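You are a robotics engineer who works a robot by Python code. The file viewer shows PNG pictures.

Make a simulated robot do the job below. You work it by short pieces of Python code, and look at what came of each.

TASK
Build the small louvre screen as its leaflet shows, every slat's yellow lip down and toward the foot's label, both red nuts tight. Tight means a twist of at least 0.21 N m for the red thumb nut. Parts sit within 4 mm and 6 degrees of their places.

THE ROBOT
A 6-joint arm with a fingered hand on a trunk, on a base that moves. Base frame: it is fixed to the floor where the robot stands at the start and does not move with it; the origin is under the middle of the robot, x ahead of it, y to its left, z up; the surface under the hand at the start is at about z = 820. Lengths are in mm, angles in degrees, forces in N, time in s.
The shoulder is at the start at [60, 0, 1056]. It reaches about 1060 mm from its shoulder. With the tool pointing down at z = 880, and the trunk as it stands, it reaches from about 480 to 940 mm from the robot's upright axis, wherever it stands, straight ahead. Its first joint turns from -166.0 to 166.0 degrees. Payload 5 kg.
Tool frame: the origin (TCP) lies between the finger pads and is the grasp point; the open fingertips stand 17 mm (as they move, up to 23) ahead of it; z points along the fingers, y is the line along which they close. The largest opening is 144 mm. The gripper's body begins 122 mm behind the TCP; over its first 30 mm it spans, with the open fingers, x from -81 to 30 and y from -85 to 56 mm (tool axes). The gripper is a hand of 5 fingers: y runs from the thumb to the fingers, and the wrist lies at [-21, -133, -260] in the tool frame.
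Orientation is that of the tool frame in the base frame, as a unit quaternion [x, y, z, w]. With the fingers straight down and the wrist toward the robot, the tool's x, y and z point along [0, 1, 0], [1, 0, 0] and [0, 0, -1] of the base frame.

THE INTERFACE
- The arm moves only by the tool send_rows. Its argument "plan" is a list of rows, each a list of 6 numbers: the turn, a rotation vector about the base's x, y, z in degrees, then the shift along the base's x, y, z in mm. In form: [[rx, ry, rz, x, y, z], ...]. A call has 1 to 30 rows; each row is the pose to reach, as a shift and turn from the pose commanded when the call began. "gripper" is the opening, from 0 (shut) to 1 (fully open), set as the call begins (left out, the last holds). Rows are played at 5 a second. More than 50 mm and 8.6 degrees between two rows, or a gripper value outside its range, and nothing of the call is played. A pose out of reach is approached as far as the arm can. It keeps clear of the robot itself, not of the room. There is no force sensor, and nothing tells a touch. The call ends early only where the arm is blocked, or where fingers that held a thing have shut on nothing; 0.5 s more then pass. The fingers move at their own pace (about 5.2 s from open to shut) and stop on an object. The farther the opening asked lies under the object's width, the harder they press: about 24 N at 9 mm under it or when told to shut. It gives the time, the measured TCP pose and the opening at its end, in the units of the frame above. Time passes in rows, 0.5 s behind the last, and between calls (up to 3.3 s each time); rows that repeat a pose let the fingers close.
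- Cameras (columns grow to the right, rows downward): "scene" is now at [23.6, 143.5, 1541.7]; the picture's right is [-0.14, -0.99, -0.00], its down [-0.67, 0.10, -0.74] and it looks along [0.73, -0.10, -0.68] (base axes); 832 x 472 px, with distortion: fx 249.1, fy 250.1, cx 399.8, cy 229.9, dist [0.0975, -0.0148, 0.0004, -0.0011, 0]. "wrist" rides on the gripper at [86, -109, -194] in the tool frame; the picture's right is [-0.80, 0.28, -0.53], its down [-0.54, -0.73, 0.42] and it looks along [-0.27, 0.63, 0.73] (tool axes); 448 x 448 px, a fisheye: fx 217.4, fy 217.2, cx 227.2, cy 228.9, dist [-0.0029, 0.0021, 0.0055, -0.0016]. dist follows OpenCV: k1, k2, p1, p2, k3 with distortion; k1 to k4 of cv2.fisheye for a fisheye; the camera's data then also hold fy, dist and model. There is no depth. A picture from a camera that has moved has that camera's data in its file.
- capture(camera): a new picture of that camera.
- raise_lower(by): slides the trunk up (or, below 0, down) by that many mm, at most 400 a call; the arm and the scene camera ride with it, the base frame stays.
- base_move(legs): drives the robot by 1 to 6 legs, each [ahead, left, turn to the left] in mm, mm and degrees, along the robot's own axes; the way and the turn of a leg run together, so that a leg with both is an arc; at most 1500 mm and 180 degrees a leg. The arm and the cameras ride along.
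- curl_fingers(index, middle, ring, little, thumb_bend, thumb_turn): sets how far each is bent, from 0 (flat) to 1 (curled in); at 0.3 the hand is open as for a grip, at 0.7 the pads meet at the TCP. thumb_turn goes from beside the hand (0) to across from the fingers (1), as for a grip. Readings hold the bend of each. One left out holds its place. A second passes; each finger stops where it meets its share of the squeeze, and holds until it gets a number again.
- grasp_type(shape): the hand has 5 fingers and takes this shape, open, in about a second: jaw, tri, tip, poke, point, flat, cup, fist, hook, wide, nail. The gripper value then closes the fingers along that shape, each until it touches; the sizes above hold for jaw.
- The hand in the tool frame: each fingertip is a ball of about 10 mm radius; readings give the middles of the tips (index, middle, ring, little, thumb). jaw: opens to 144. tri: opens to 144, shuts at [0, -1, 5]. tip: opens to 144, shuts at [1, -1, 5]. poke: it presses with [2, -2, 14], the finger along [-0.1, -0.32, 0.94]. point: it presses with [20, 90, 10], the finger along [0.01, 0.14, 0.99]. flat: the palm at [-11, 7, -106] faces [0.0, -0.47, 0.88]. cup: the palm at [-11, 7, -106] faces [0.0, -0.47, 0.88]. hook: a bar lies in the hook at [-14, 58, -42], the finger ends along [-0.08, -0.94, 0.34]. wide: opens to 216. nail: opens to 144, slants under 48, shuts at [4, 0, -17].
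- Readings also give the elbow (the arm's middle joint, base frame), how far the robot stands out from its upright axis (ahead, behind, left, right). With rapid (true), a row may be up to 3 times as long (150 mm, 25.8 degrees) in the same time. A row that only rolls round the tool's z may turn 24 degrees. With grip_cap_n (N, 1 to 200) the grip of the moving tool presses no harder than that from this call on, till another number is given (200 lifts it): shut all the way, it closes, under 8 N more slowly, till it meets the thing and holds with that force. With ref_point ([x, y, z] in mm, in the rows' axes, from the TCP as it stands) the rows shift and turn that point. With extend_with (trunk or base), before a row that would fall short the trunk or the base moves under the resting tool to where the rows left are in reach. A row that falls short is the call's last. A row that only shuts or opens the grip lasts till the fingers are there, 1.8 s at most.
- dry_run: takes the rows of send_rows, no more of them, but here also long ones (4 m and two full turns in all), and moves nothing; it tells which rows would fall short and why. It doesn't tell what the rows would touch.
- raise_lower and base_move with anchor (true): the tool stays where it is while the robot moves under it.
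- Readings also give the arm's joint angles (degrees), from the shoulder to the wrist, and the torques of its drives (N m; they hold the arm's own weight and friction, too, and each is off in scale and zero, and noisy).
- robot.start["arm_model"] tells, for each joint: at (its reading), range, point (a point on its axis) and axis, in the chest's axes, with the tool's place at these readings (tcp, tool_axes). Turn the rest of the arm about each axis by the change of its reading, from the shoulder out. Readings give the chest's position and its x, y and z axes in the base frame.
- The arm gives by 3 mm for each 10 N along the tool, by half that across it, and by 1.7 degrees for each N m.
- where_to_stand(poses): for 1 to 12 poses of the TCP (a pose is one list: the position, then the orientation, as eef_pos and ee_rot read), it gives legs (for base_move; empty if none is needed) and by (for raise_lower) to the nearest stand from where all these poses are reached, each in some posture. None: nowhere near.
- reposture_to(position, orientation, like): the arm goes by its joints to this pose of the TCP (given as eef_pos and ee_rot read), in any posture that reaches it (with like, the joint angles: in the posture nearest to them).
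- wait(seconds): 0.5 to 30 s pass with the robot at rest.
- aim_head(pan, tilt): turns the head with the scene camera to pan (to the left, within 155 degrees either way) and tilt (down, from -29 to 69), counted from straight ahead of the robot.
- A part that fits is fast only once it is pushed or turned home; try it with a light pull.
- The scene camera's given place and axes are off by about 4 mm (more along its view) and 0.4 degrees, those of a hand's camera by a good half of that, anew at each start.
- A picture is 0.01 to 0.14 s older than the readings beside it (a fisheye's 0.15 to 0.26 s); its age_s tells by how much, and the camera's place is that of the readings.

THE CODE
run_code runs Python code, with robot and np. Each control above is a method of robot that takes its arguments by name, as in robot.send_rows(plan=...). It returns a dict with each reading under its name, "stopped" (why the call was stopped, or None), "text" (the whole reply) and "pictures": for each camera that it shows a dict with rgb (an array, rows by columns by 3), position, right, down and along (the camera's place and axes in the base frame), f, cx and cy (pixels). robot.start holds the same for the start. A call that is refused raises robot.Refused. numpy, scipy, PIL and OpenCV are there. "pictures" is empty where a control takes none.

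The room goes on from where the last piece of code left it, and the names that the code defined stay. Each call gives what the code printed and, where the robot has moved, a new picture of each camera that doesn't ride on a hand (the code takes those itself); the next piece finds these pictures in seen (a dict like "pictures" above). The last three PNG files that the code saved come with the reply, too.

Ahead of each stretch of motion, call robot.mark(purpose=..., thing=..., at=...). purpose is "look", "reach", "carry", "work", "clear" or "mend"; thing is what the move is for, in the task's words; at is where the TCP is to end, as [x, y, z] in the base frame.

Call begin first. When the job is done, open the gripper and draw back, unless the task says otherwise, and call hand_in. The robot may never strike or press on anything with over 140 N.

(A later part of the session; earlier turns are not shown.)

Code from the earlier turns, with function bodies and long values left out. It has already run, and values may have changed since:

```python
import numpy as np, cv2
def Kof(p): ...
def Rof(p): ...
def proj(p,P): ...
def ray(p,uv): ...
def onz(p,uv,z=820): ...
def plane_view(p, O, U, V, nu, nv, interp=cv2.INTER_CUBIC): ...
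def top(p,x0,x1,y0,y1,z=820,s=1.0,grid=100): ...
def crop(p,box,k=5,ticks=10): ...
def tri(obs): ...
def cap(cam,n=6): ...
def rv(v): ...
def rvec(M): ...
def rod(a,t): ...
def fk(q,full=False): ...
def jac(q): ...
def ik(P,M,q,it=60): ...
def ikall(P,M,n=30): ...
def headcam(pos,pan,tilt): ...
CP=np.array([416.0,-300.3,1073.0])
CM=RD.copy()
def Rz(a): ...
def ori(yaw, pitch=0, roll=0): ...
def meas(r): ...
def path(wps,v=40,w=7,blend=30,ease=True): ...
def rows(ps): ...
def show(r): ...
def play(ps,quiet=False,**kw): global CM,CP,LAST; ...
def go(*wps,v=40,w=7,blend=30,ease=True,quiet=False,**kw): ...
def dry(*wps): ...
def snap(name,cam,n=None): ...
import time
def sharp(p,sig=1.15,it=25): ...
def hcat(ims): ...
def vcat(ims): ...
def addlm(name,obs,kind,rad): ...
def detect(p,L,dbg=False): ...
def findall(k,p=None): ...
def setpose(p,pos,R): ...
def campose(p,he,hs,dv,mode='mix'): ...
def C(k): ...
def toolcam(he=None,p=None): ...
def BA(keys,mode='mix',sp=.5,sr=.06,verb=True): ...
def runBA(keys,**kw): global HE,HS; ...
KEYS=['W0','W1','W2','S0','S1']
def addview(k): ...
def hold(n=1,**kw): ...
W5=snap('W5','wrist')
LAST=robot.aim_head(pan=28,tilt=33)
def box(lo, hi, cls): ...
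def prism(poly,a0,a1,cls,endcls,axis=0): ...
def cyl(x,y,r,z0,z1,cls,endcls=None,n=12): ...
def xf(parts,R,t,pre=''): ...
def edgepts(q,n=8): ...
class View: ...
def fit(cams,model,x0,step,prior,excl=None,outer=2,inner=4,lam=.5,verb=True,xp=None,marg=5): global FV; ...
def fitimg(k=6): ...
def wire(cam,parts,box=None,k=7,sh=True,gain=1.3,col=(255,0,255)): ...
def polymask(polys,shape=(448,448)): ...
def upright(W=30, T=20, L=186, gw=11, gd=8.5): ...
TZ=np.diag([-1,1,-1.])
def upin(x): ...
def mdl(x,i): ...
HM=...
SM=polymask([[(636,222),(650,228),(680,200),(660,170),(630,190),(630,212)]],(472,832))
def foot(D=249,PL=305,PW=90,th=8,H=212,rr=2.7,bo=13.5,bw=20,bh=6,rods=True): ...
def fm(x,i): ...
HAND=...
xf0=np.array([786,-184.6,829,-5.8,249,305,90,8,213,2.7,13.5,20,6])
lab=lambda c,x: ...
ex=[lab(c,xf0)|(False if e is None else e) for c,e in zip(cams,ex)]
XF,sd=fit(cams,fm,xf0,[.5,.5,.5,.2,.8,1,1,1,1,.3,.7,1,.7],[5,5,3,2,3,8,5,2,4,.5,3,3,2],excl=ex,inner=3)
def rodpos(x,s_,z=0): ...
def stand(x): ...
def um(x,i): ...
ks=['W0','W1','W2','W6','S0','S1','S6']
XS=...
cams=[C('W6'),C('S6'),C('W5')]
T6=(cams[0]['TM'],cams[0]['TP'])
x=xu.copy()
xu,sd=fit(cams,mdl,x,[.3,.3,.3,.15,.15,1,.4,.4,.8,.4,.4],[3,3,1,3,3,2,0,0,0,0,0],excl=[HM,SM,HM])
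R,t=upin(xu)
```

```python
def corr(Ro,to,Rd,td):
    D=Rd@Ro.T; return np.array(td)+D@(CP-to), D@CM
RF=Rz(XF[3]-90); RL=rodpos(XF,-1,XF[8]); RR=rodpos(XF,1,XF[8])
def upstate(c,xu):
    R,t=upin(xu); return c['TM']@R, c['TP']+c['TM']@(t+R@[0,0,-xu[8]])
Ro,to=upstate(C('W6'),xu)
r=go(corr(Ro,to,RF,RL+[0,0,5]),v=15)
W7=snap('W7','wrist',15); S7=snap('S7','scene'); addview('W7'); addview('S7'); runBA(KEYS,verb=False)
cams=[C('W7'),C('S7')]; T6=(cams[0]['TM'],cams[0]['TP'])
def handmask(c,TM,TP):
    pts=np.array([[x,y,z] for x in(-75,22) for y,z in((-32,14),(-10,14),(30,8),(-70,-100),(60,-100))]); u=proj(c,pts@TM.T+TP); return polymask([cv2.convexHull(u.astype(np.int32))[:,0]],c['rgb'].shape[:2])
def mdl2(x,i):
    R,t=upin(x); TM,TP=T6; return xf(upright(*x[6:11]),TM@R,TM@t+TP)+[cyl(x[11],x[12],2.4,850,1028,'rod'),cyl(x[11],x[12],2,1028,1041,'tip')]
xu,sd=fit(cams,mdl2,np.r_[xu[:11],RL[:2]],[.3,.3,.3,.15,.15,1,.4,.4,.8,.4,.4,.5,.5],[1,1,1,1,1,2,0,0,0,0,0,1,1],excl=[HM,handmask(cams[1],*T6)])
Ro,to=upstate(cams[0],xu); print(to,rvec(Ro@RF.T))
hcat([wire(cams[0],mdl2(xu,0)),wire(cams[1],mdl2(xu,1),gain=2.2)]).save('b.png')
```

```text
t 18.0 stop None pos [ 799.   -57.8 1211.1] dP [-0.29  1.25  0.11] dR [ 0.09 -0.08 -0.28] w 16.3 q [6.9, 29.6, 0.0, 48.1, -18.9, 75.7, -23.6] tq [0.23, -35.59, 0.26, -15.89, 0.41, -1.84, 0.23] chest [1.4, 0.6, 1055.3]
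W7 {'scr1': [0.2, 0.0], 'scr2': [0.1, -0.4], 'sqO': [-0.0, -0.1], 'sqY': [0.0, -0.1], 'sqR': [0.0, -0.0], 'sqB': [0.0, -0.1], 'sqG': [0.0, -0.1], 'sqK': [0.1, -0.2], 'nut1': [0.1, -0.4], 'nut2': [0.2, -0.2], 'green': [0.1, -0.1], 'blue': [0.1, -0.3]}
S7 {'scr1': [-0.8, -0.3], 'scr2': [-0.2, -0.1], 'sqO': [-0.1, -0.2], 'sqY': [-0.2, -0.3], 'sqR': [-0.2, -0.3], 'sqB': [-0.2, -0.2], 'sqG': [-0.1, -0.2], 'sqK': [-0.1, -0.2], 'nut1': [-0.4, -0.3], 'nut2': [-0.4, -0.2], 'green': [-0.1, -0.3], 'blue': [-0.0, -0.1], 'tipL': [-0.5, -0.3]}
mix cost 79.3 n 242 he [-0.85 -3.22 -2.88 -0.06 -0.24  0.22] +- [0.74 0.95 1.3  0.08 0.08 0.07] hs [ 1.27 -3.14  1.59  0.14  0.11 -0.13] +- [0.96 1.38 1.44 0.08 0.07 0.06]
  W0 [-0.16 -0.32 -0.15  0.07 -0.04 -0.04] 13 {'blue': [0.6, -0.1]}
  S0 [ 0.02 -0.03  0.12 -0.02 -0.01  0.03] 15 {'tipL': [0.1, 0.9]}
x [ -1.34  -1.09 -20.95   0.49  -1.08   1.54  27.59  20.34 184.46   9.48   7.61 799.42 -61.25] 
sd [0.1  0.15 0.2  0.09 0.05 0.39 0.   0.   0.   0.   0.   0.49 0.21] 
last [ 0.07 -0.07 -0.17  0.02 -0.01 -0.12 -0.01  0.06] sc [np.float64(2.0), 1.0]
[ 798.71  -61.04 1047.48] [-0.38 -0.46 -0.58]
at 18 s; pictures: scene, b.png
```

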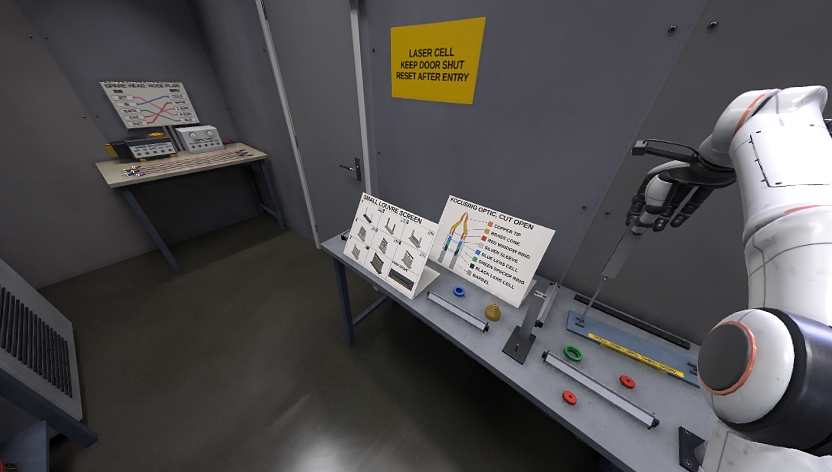

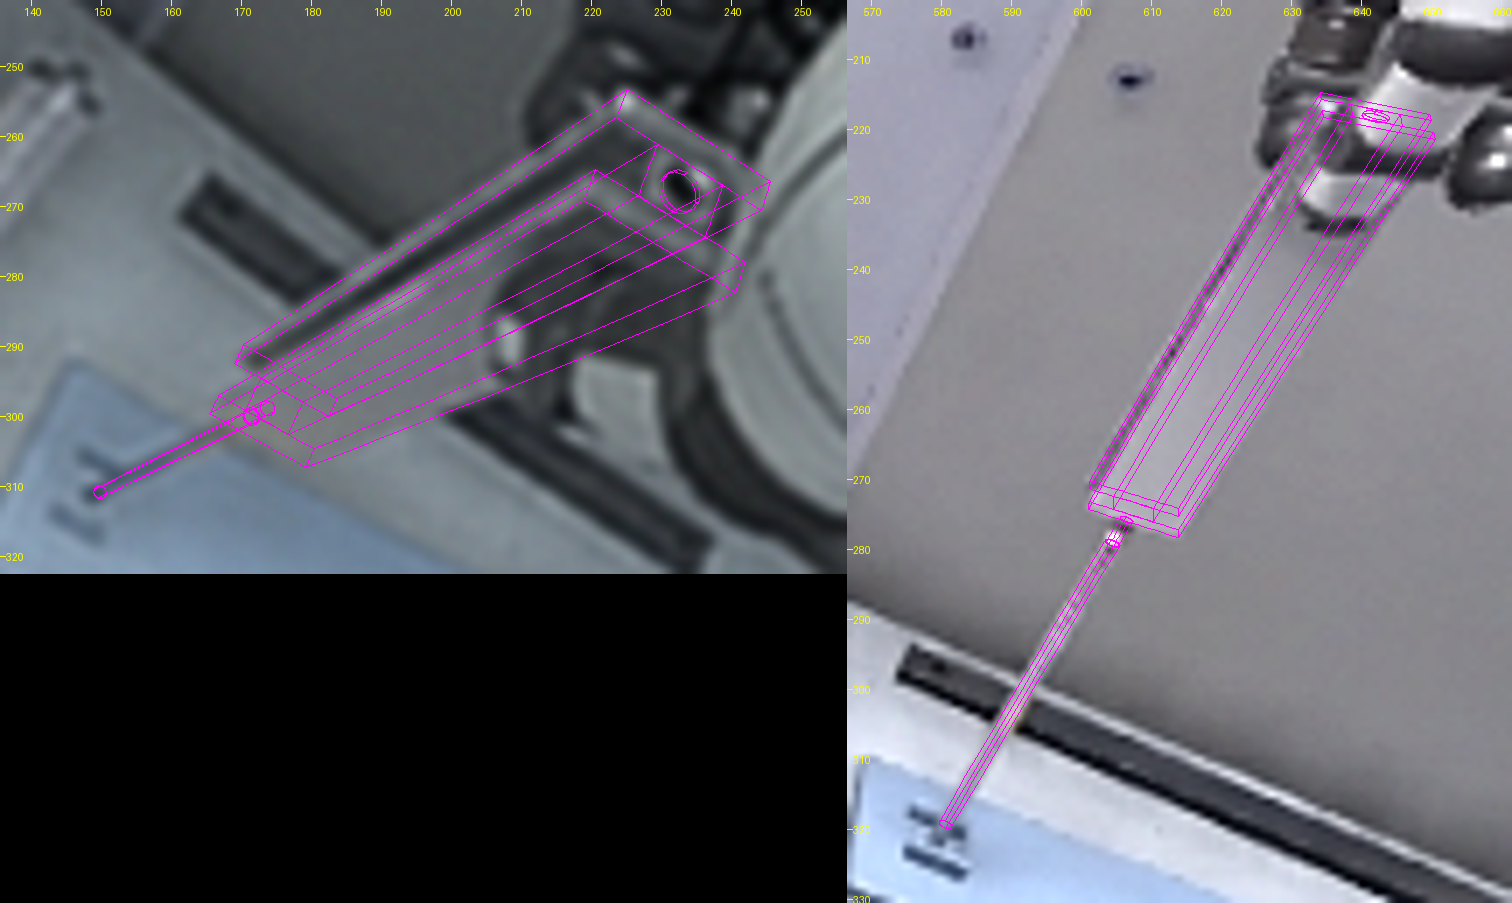

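```python
r=go((CP+[0.6,-0.1,-13],None),v=4,ease=False)
def lookdiff(ref,name=None,box=(140,230,260,330)):
    w=snap(name or 'tmp','wrist',8); d=dict(w); d['rgb']=np.clip(128+3*(w['rgb'].astype(int)-ref['rgb']),0,255).astype(np.uint8)
    hcat([crop(sharp(w),box,7),crop(d,box,7)]).save('a.png'); return w
w=lookdiff(W7)
```

```text
t 19.3 stop None pos [ 799.2  -57.5 1196.9] dP [-0.69  1.65 -1.09] dR [ 0.09 -0.08 -0.28] w 16.3 q [6.9, 28.9, 0.0, 51.1, -17.9, 73.0, -22.8] tq [-0.07, -36.2, 0.17, -16.16, 0.42, -1.85, 0.27] chest [1.5, 0.6, 1055.3]
at 19 s; pictures: scene, a.png
```

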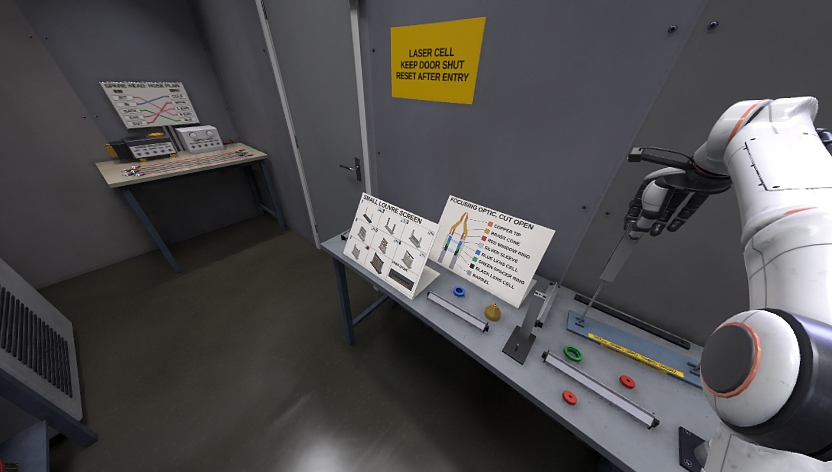

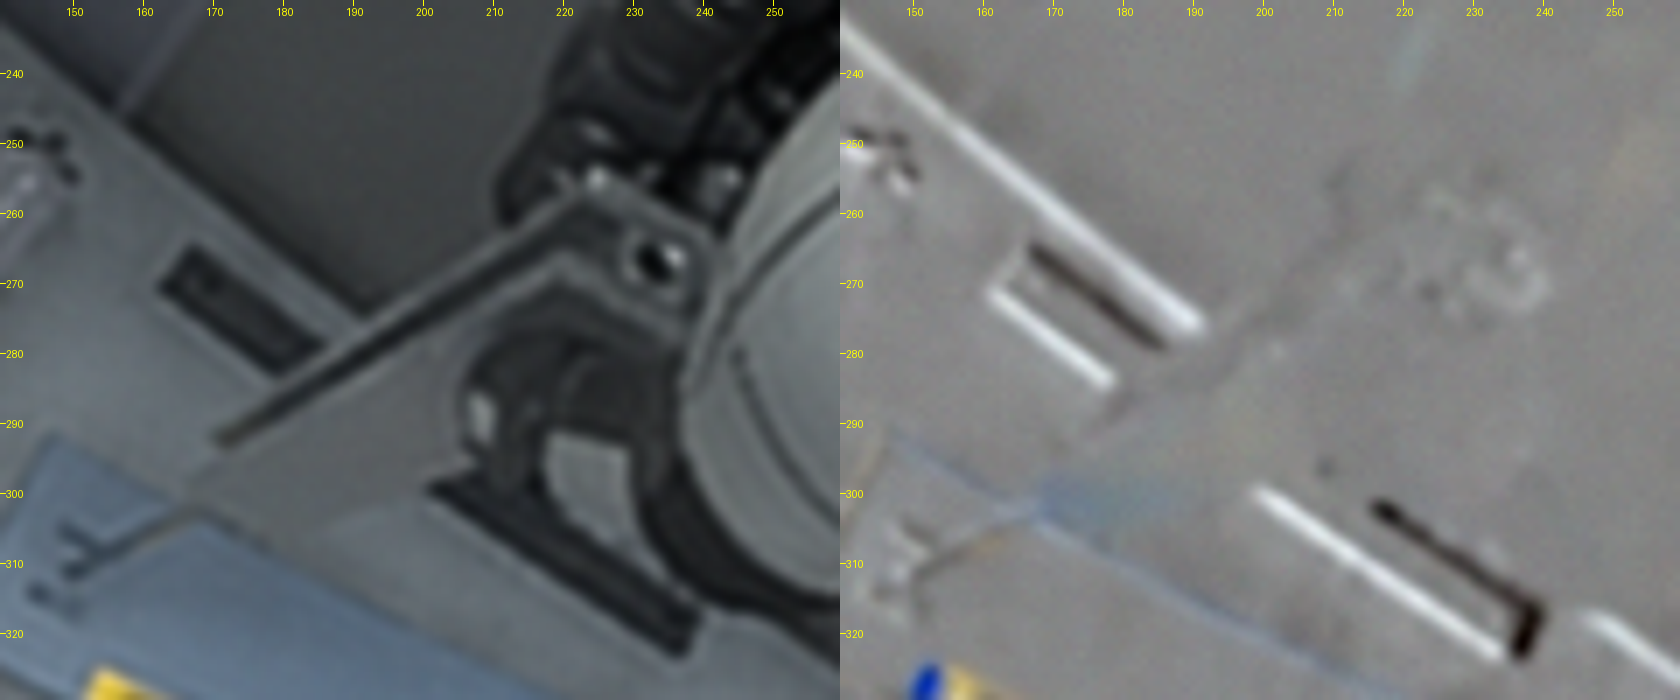

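```python
to=np.array([799.4,-61.2,1034.])
P1,M1=corr(rv([-.3,-.25,-.5]),to,np.eye(3),to+[0,0,-45])
r=go((P1,M1),v=12,ease=False)
if abs(r['joint torques'][1]+35.5)<3:
    r=go((P1+[0,0,-138],M1),v=18)
W8=lookdiff(W7,'W8'); S8=snap('S8','scene'); crop(S8,(555,240,680,350),9).save('b.png')
```

```text
t 20.6 stop None pos [ 800.8  -59.4 1151.8] dP [ 0.21  0.6  -1.19] dR [-0.21 -0.17 -0.21] w 16.4 q [7.1, 26.9, 0.0, 60.4, -14.3, 64.2, -21.1] tq [0.14, -35.12, 0.22, -16.71, 0.37, -1.88, 0.24] chest [1.5, 0.6, 1055.3]
t 22.8 stop None pos [ 798.3  -58.8 1015.3] dP [-2.29  1.2   0.31] dR [-0.2  -0.01 -0.21] w 16.5 q [7.1, 27.7, 0.0, 78.5, -6.5, 41.8, -16.2] tq [0.61, -35.33, 0.31, -16.53, 0.38, -2.45, 0.23] chest [1.4, 0.7, 1055.3]
at 23 s; pictures: scene, a.png, b.png
```

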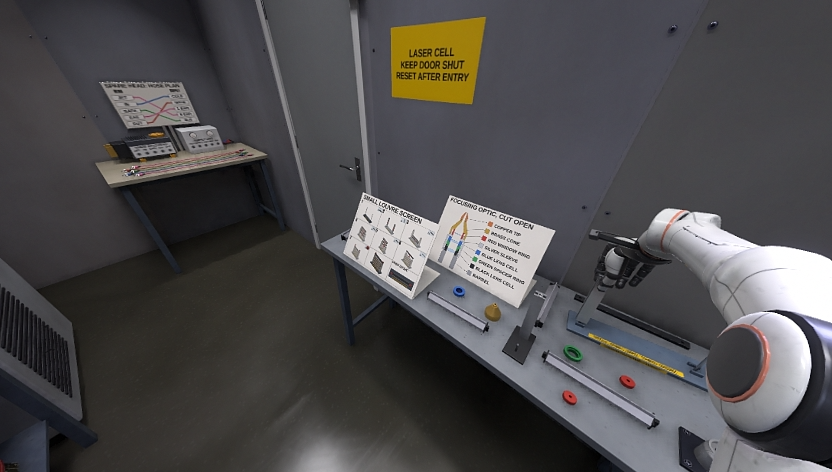

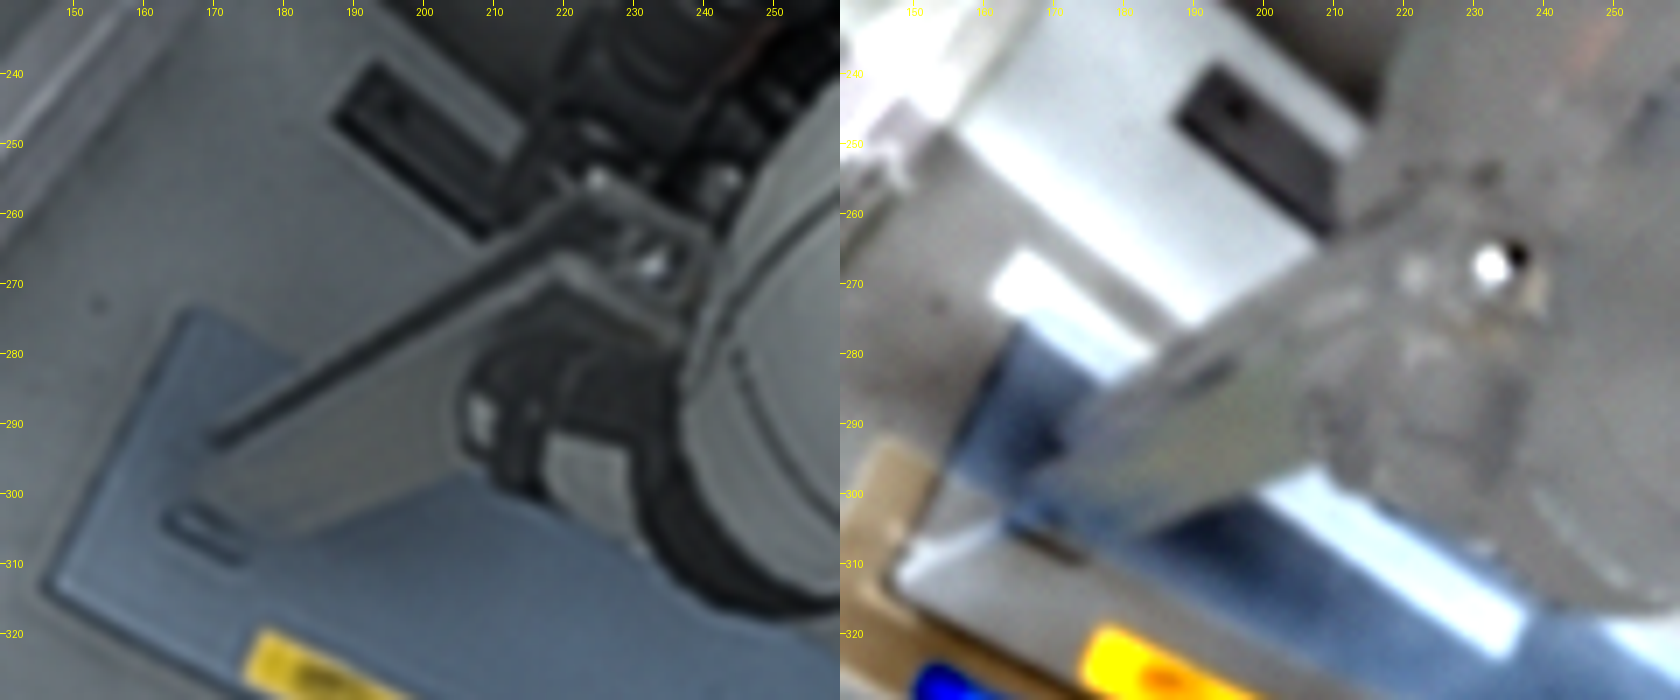

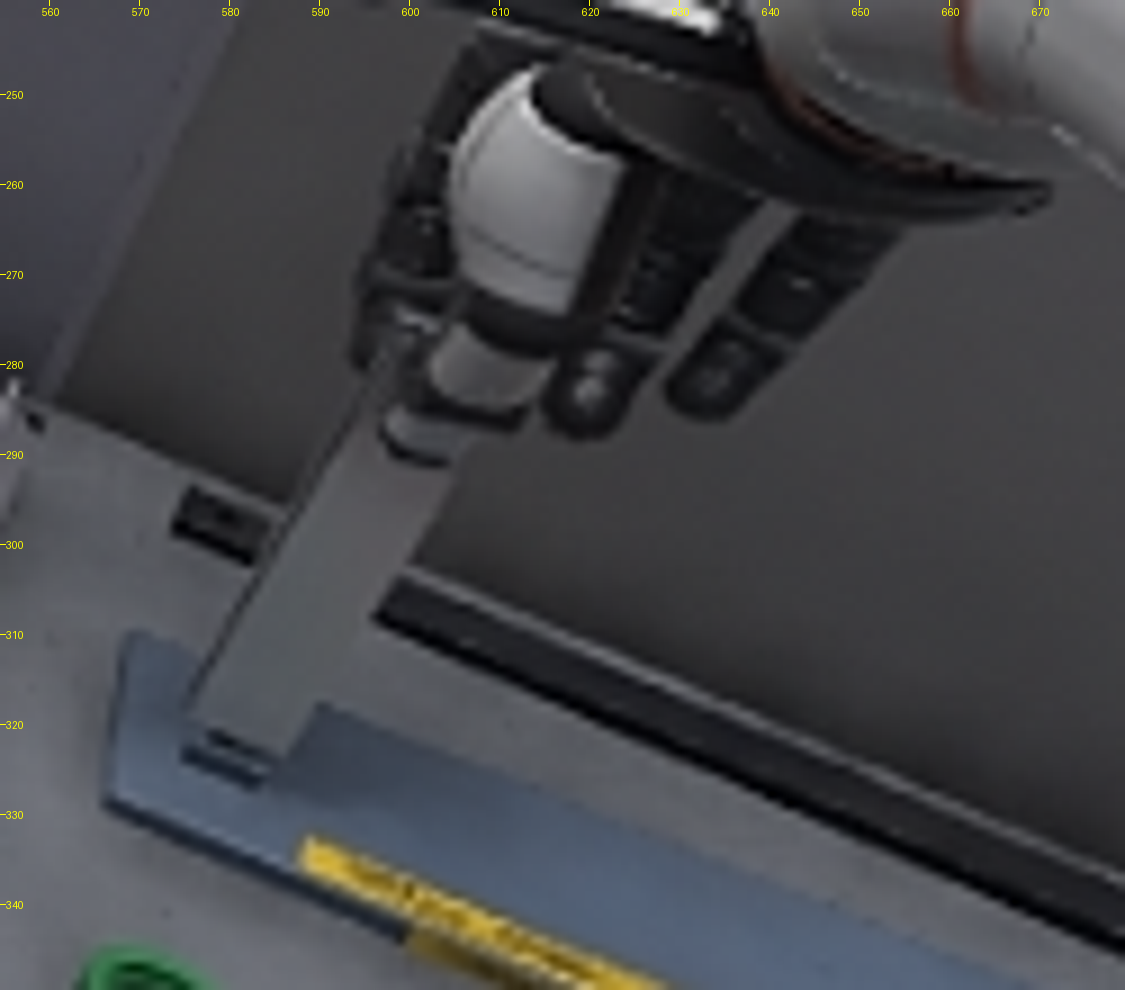

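```python
r=go((CP+[-.8,0,-13],None),v=5,ease=False)
if abs(r['joint torques'][1]+35.7)<2.5:
    r=go((CP+[0,0,-5.5],None),v=3,ease=False)
W9=lookdiff(W8,'W9'); S9=snap('S9','scene'); crop(S9,(555,240,680,350),9).save('b.png')
```

```text
t 23.6 stop None pos [ 799.5  -58.6 1001.4] dP [-0.29  1.4  -0.59] dR [-0.2  -0.01 -0.21] w 16.5 q [7.1, 28.2, 0.0, 79.7, -5.8, 39.9, -15.9] tq [0.82, -35.99, 0.32, -16.52, 0.41, -2.53, 0.2] chest [1.4, 0.7, 1055.3]
t 24.4 stop None pos [800.3 -60.2 999. ] dP [ 0.51 -0.2   2.51] dR [-0.29 -0.25 -0.14] w 16.7 q [7.1, 28.3, 0.0, 80.0, -5.6, 39.3, -15.8] tq [0.7, -30.93, -0.12, -15.24, 0.12, -2.09, 0.13] chest [1.0, 0.7, 1055.4]
at 24 s; pictures: scene, a.png, b.png
```

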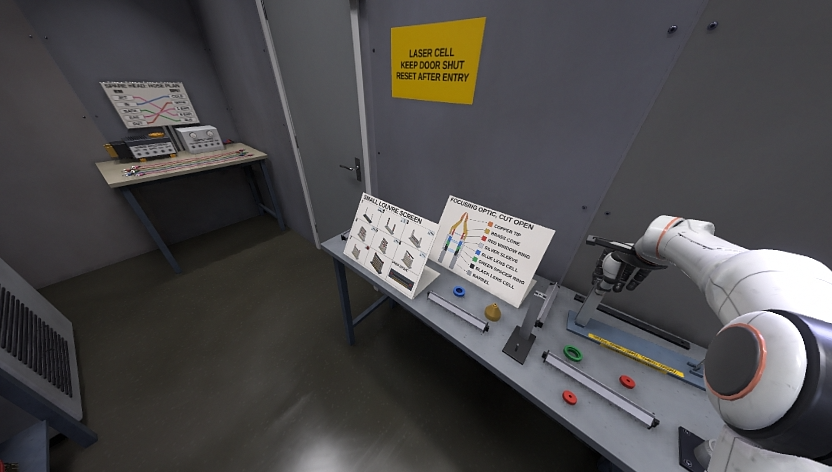

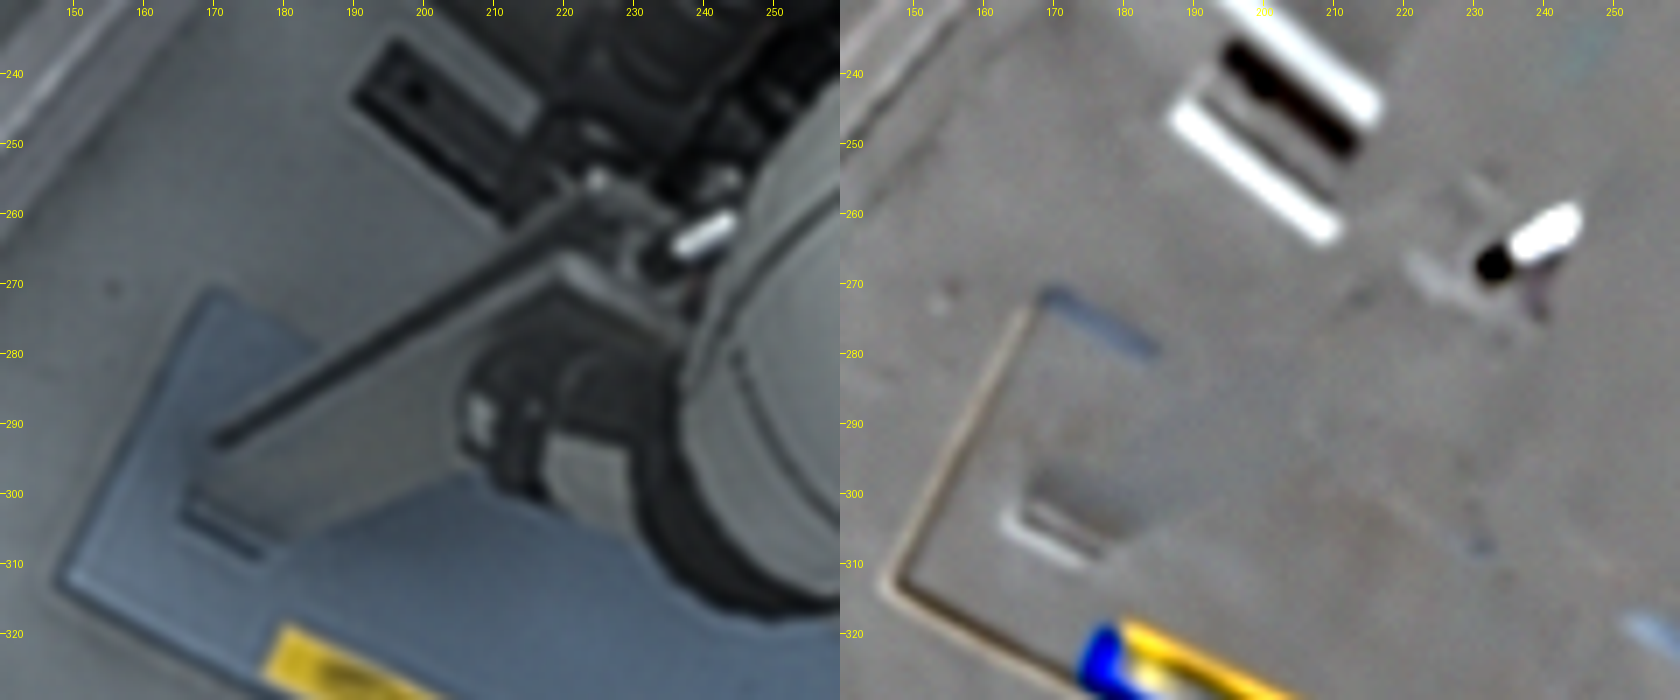

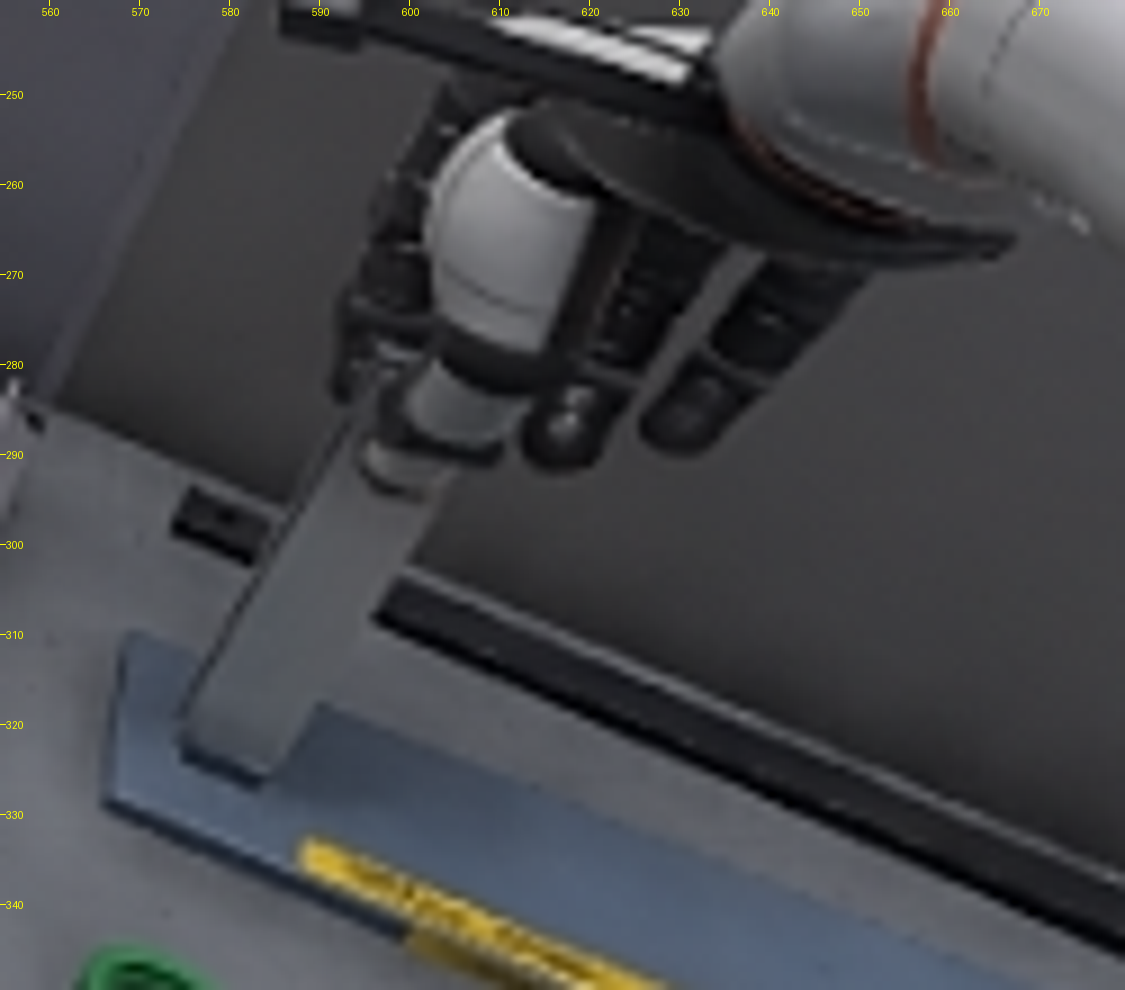

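```python
SEATL=(CP.copy(),CM.copy())
robot.mark(purpose='clear',thing='first upright',at=[800,-60,1080])
r=hold(1,gripper=0.28)
r=go((CP+[0,0,78],None),v=25)
W10=snap('W10','wrist',15)
robot.mark(purpose='reach',thing='second upright',at=[664,91.5,994])
G2=np.array([663.9,91.5,994]); M=ori(-13.7)
r=go((G2+[15,-17,75],M),(G2+[0,0,45],M),v=40,blend=15)
W11=snap('W11','wrist',15); S11=snap('S11','scene')
for k in('W9','W10','W11'): addview(k)
runBA(KEYS,verb=False)
hcat([crop(sharp(W10),(0,120,300,420),3,20),crop(sharp(W11),(0,120,300,420),3,20)]).save('a.png')
ks=['W6']; wire(C('W11'),um(XS,0)).save('b.png')
crop(sharp(W10),(50,200,190,330),9).save('c.png')
```

```text
t 25.8 stop None pos [799.8 -58.  995.7] dP [ 0.01  2.   -0.79] dR [ 0.21  0.06 -0.29] w 40.4 q [7.3, 28.4, 0.0, 80.1, -4.9, 39.4, -16.4] tq [0.25, -34.7, 0.04, -15.38, 0.37, -1.77, 0.27] chest [1.4, 0.6, 1055.3]
t 27.9 stop None pos [ 801.6  -60.6 1074. ] dP [ 1.81 -0.6  -0.49] dR [ 0.21  0.06 -0.29] w 40.7 q [7.3, 26.7, 0.0, 71.7, -9.3, 51.3, -18.4] tq [-0.07, -34.04, 0.2, -16.24, 0.35, -1.64, 0.2] chest [1.3, 0.6, 1055.3]
t 29.7 stop None pos [ 664.    92.  1039.6] dP [0.1 0.5 0.6] dR [-0.02 -0.16  0.05] w 40.7 q [-12.3, 6.6, 0.0, 103.4, -36.8, 44.7, 30.0] tq [0.49, -24.18, -0.1, -15.58, -0.67, -1.53, 0.17] chest [1.3, 1.6, 1055.7]
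W9 {'scr1': [-0.5, 0.5], 'scr2': [-0.7, 1.0], 'sqO': [0.1, 0.2], 'sqY': [0.0, 0.2], 'sqR': [0.1, 0.1], 'sqB': [-0.0, 0.0], 'sqG': [-0.1, -0.1], 'sqK': [-0.1, 0.0], 'nut2': [-0.2, 0.1], 'green': [-0.1, 0.3]}
W10 {'scr1': [-0.2, -0.2], 'scr2': [-0.4, 0.1], 'sqO': [0.2, 0.6], 'sqY': [0.2, 0.4], 'sqR': [0.3, 0.4], 'sqB': [0.3, 0.3], 'sqG': [0.3, 0.3], 'sqK': [0.3, 0.3], 'nut1': [0.3, -0.4], 'nut2': [0.2, -0.4], 'green': [0.3, -0.2]}
W11 {'scr1': [-1.1, 1.1], 'scr2': [-1.1, 1.2], 'sqO': [-0.8, 1.3], 'sqY': [-0.8, 1.3], 'sqR': [-0.8, 1.3], 'sqB': [-0.8, 1.3], 'sqG': [-0.7, 1.2], 'sqK': [-0.7, 1.2], 'nut1': [-0.9, 1.0], 'blue': [-0.7, 1.1], 'rring': [-0.7, 0.5]}
mix cost 105.4 n 306 he [-0.71 -3.16 -2.96 -0.03 -0.25  0.2 ] +- [0.71 0.89 1.27 0.07 0.07 0.06] hs [ 1.3  -3.45  1.34  0.1   0.08 -0.14] +- [0.95 1.38 1.38 0.08 0.06 0.06]
  W0 [-0.21 -0.5  -0.24  0.08 -0.01 -0.05] 13 {'blue': [0.6, -0.1]}
  W2 [-0.05  0.6  -0.02 -0.08  0.11  0.03] 13 {'green': [0.5, 0.1]}
  S0 [-0.02 -0.05  0.15 -0.04 -0.01  0.03] 15 {'tipL': [0.1, 0.9]}
at 30 s; pictures: scene, a.png, b.png, c.png
```

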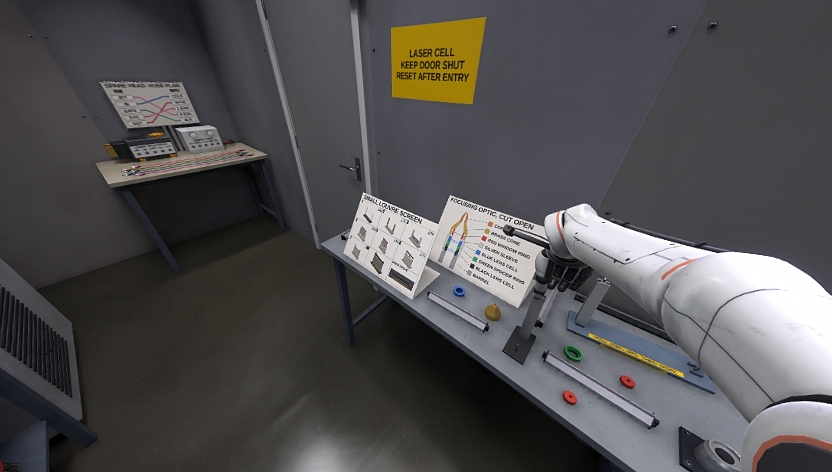

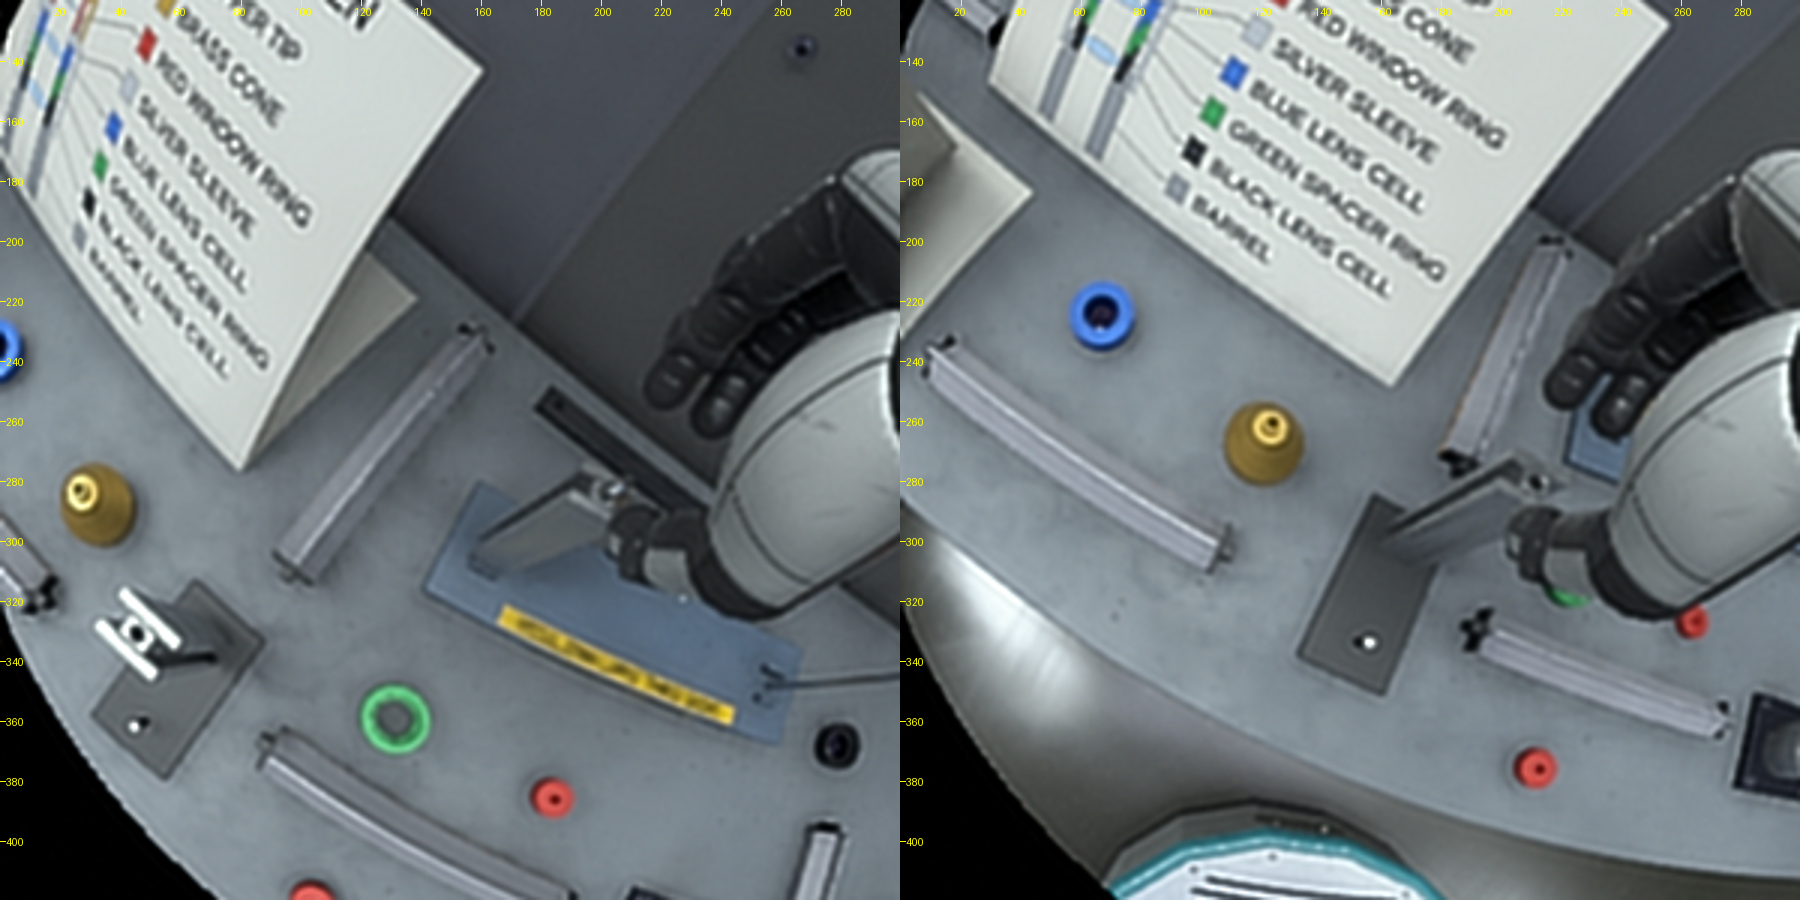

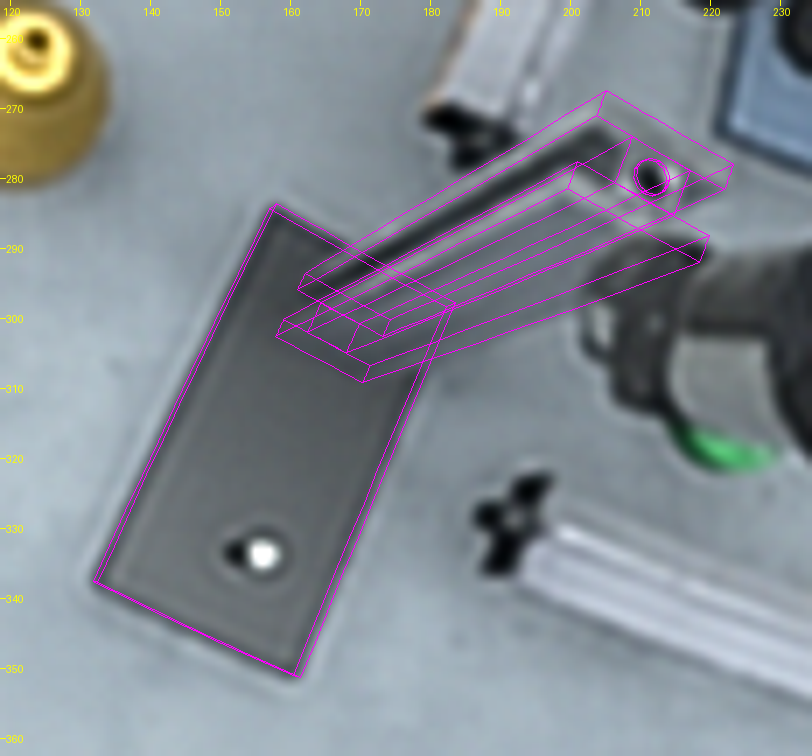

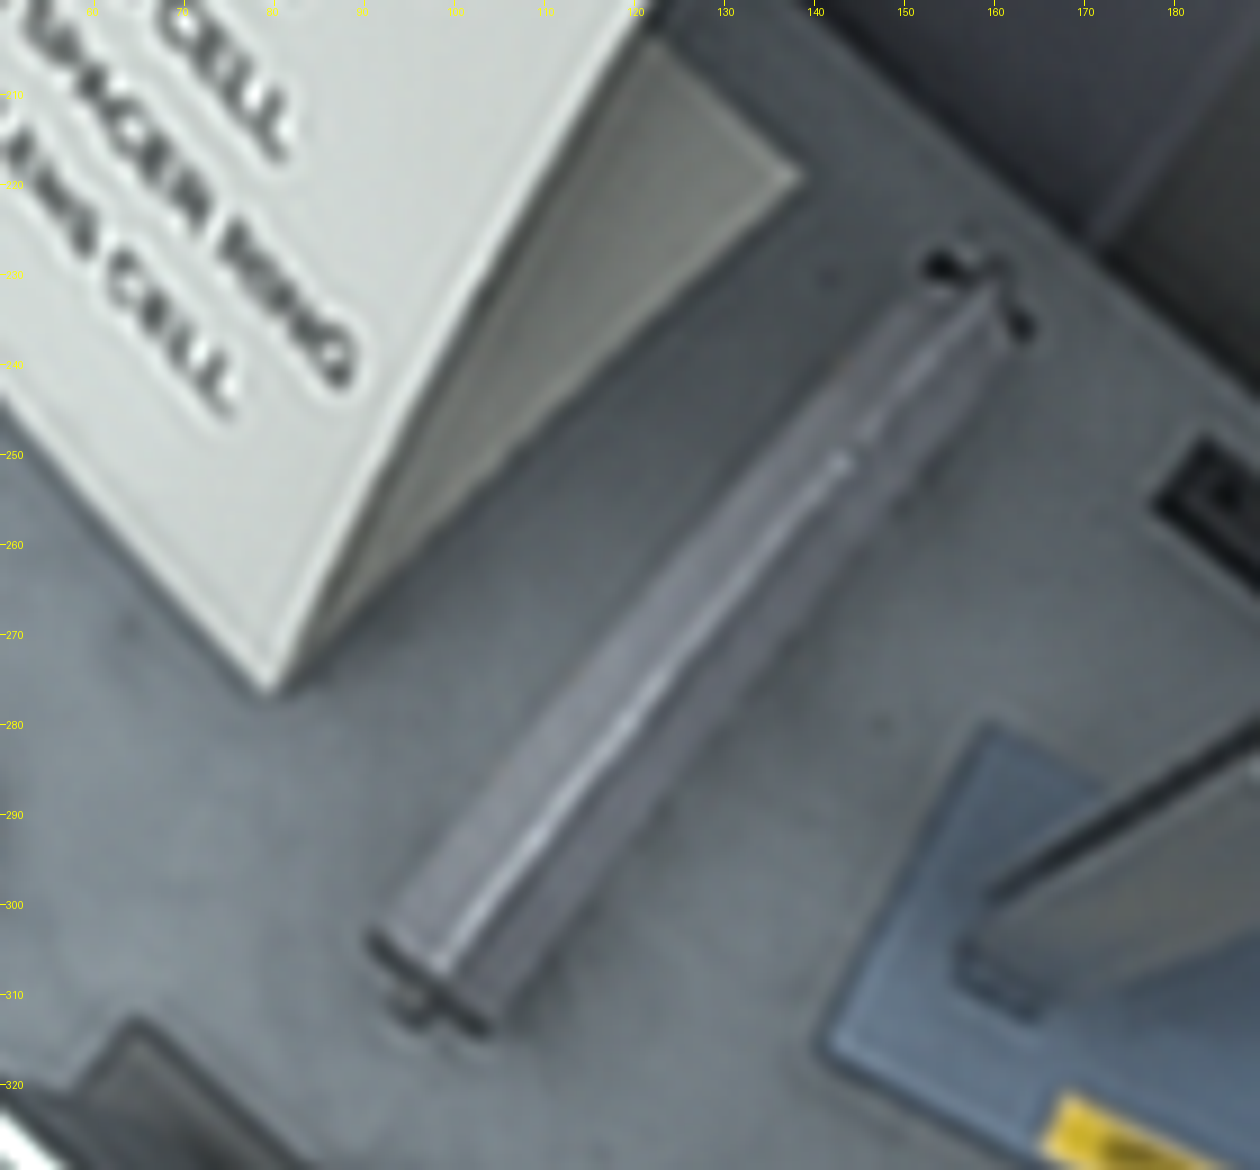

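```python
r=go((G2,M),v=18)
W12=snap('W12','wrist',25)
r=hold(1,gripper=0.0); print(r['fingertips'])
robot.mark(purpose='carry',thing='second upright, onto the right rod',at=[775,-308,997])
r=go((G2+[0,0,45],None),v=14)
W13=lookdiff(W5,'W13')
dry((G2+[0,0,130],None),([690,-100,1240],ori(-7)),([776,-308,1235],ori(-4.5,1)))
print(ikall(np.array([776,-308,1235-1055.4]),ori(-4.5,1)))
```

```text
t 30.8 stop None pos [663.8  91.4 993.5] dP [-0.1 -0.1 -0.5] dR [0.02 0.16 0.05] w 40.7 q [-12.2, 8.9, 0.0, 107.1, -38.2, 38.6, 35.6] tq [0.14, -25.96, -0.06, -15.33, -0.62, -1.56, 0.17] chest [1.4, 1.6, 1055.7]
t 32.6 stop None pos [664.   91.5 993.7] dP [ 0.1  0.  -0.3] dR [ 0.16 -0.02  0.05] w 14.2 q [-12.2, 8.8, 0.0, 107.2, -38.5, 38.4, 36.0] tq [-0.06, -25.75, -0.09, -14.67, -0.67, -1.48, 0.2] chest [1.4, 1.6, 1055.7]
[[7.9, 16.2, 6.2], [-15.1, 17.0, 5.6], [-39.4, 9.2, 1.4], [-59.6, 12.4, -17.2], [0.0, -18.9, 3.2]]
t 34.1 stop None pos [ 663.3   90.5 1040.3] dP [-0.6 -1.   1.3] dR [-0.12  0.34 -0.11] w 13.8 q [-12.3, 6.9, 0.0, 102.8, -36.6, 45.6, 29.2] tq [0.12, -25.66, 0.2, -16.42, -0.81, -1.76, 0.2] chest [1.4, 1.6, 1055.7]
would fall short: row 3 (row 3: the arm is stretched; short by 35.0 mm and 0.0 degrees; the last pose is in reach with the trunk moved by 50.0 mm; with extend_with the robot looks for a place from which the rows are in reach)
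fingertips at the last pose, as now bent (base frame): [[794.0, -301.0, 1229.0], [792.0, -324.0, 1229.0], [783.0, -347.0, 1234.0], [784.0, -369.0, 1252.0], [757.0, -305.0, 1231.0]]
[]
at 34 s; pictures: scene, a.png
```

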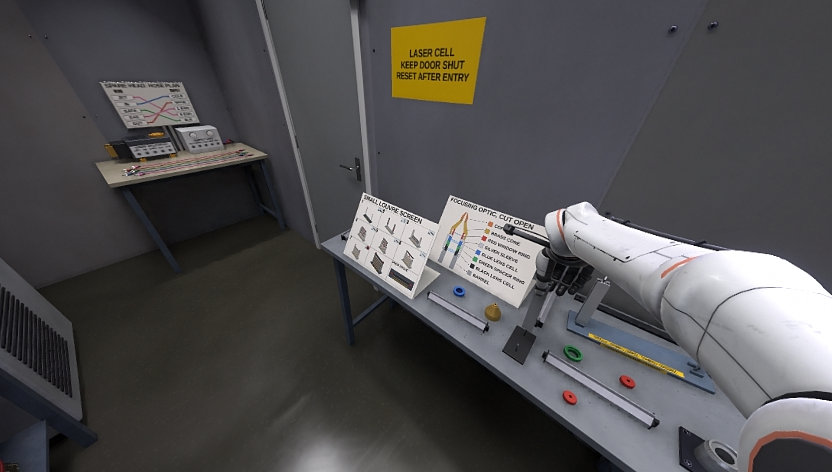

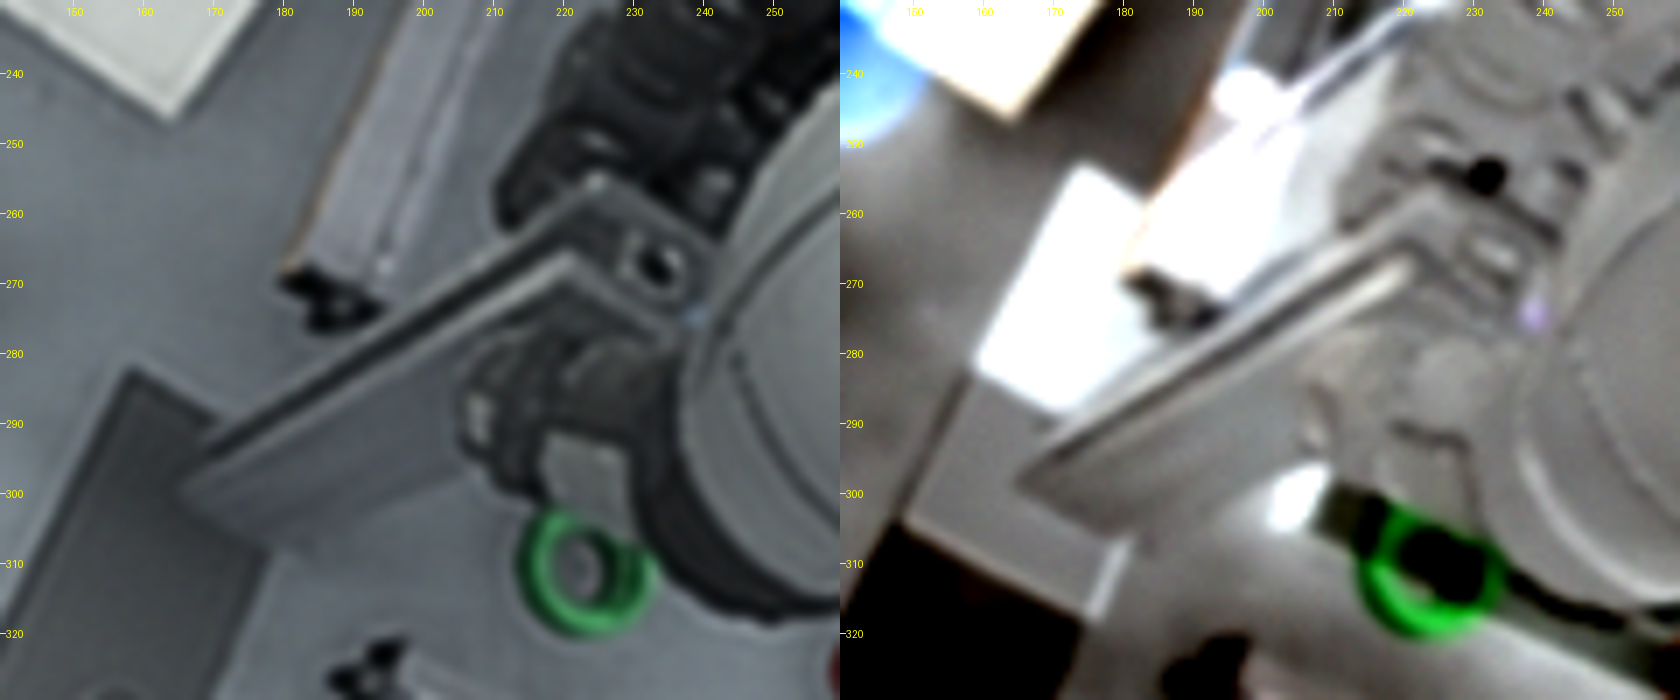

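```python
def sync(r,dz=None):
    global CP,CM,LAST
    LAST=r
    if dz is not None: CP=CP+[0,0,dz]
    else: CP,CM=meas(r)
    show(r)
r=robot.raise_lower(by=100); sync(r,100)
r=go(([660,-60,1235],ori(-7,.5)),([775.5,-307.5,1240],ori(-4.5,1,.7)),v=35)
W14=snap('W14','wrist',15); S14=snap('S14','scene')
for k in('W12','W13','W14','S14'): addview(k)
runBA(KEYS,verb=False,sr=.12,sp=.6)
crop(sharp(W14),(0,100,448,448),3,20).save('b.png')
hcat([crop(sharp(W14),(120,220,260,350),6),crop(S14,(680,250,832,420),6)]).save('a.png')
```

```text
t 35.8 stop None pos [ 664.2   91.3 1137.5] dP [ 0.3 -0.2 -1.5] dR [-0.12  0.34 -0.11] w 13.3 q [-12.3, 6.9, 0.0, 102.9, -36.6, 45.4, 29.2] tq [0.01, -26.3, -0.04, -16.24, -0.7, -1.68, 0.22] chest [1.0, 1.2, 1155.7]
t 39.9 stop None pos [ 775.3 -307.1 1239.6] dP [-0.2  0.4 -0.4] dR [ 0.08  0.13 -0.27] w 12.7 q [29.1, 40.0, 0.0, 41.7, -4.2, 75.6, -48.1] tq [-0.13, -39.67, 0.14, -16.18, 1.39, -1.27, 0.27] chest [0.5, -0.8, 1154.8]
W12 {'scr1': [-0.7, 1.4], 'scr2': [-0.4, 1.7], 'sqO': [-0.3, 1.4], 'sqY': [-0.3, 1.4], 'sqR': [-0.2, 1.4], 'sqB': [-0.2, 1.3], 'sqG': [-0.1, 1.2], 'sqK': [-0.1, 1.2], 'nut1': [-0.7, 0.3], 'blue': [0.1, 1.0], 'rring': [-0.4, 0.1]}
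W13 {'scr1': [0.4, 0.6], 'scr2': [0.3, 0.4], 'sqO': [0.2, 0.2], 'sqY': [0.2, 0.2], 'sqR': [0.1, 0.2], 'sqB': [0.1, 0.3], 'sqG': [0.1, 0.3], 'sqK': [0.1, 0.3], 'nut1': [0.0, 0.6], 'nut2': [0.2, 0.4], 'blue': [-0.1, 0.3], 'rring': [0.1, 0.1]}
W14 {'scr1': [-0.5, 0.8], 'scr2': [-0.7, 0.1], 'nut2': [-0.4, 0.2], 'green': [-0.2, 0.2], 'rring': [1.2, 0.2]}
S14 {'scr1': [0.3, -0.2], 'scr2': [0.1, 0.1], 'sqO': [-0.0, -0.2], 'sqY': [0.0, -0.1], 'sqR': [0.1, -0.1], 'sqB': [-0.0, -0.2], 'sqG': [-0.0, -0.2], 'sqK': [-0.0, -0.2], 'nut1': [-0.1, -0.2], 'nut2': [-0.1, -0.2], 'green': [0.1, -0.2], 'blue': [0.1, 0.1], 'tipR': [-0.1, -0.1]}
mix cost 119.8 n 388 he [-1.14 -3.16 -2.32 -0.08 -0.27  0.12] +- [0.72 0.97 1.33 0.08 0.08 0.07] hs [ 1.45 -3.87  1.65  0.03  0.07 -0.19] +- [0.98 1.53 1.55 0.1  0.08 0.08]
  W0 [-0.09 -0.7  -0.42  0.07  0.   -0.06] 13 {'blue': [0.6, -0.0]}
  S0 [-0.18  0.05  0.48 -0.08 -0.02  0.03] 15 {'tipL': [0.1, 0.9]}
at 40 s; pictures: scene, b.png, a.png
```

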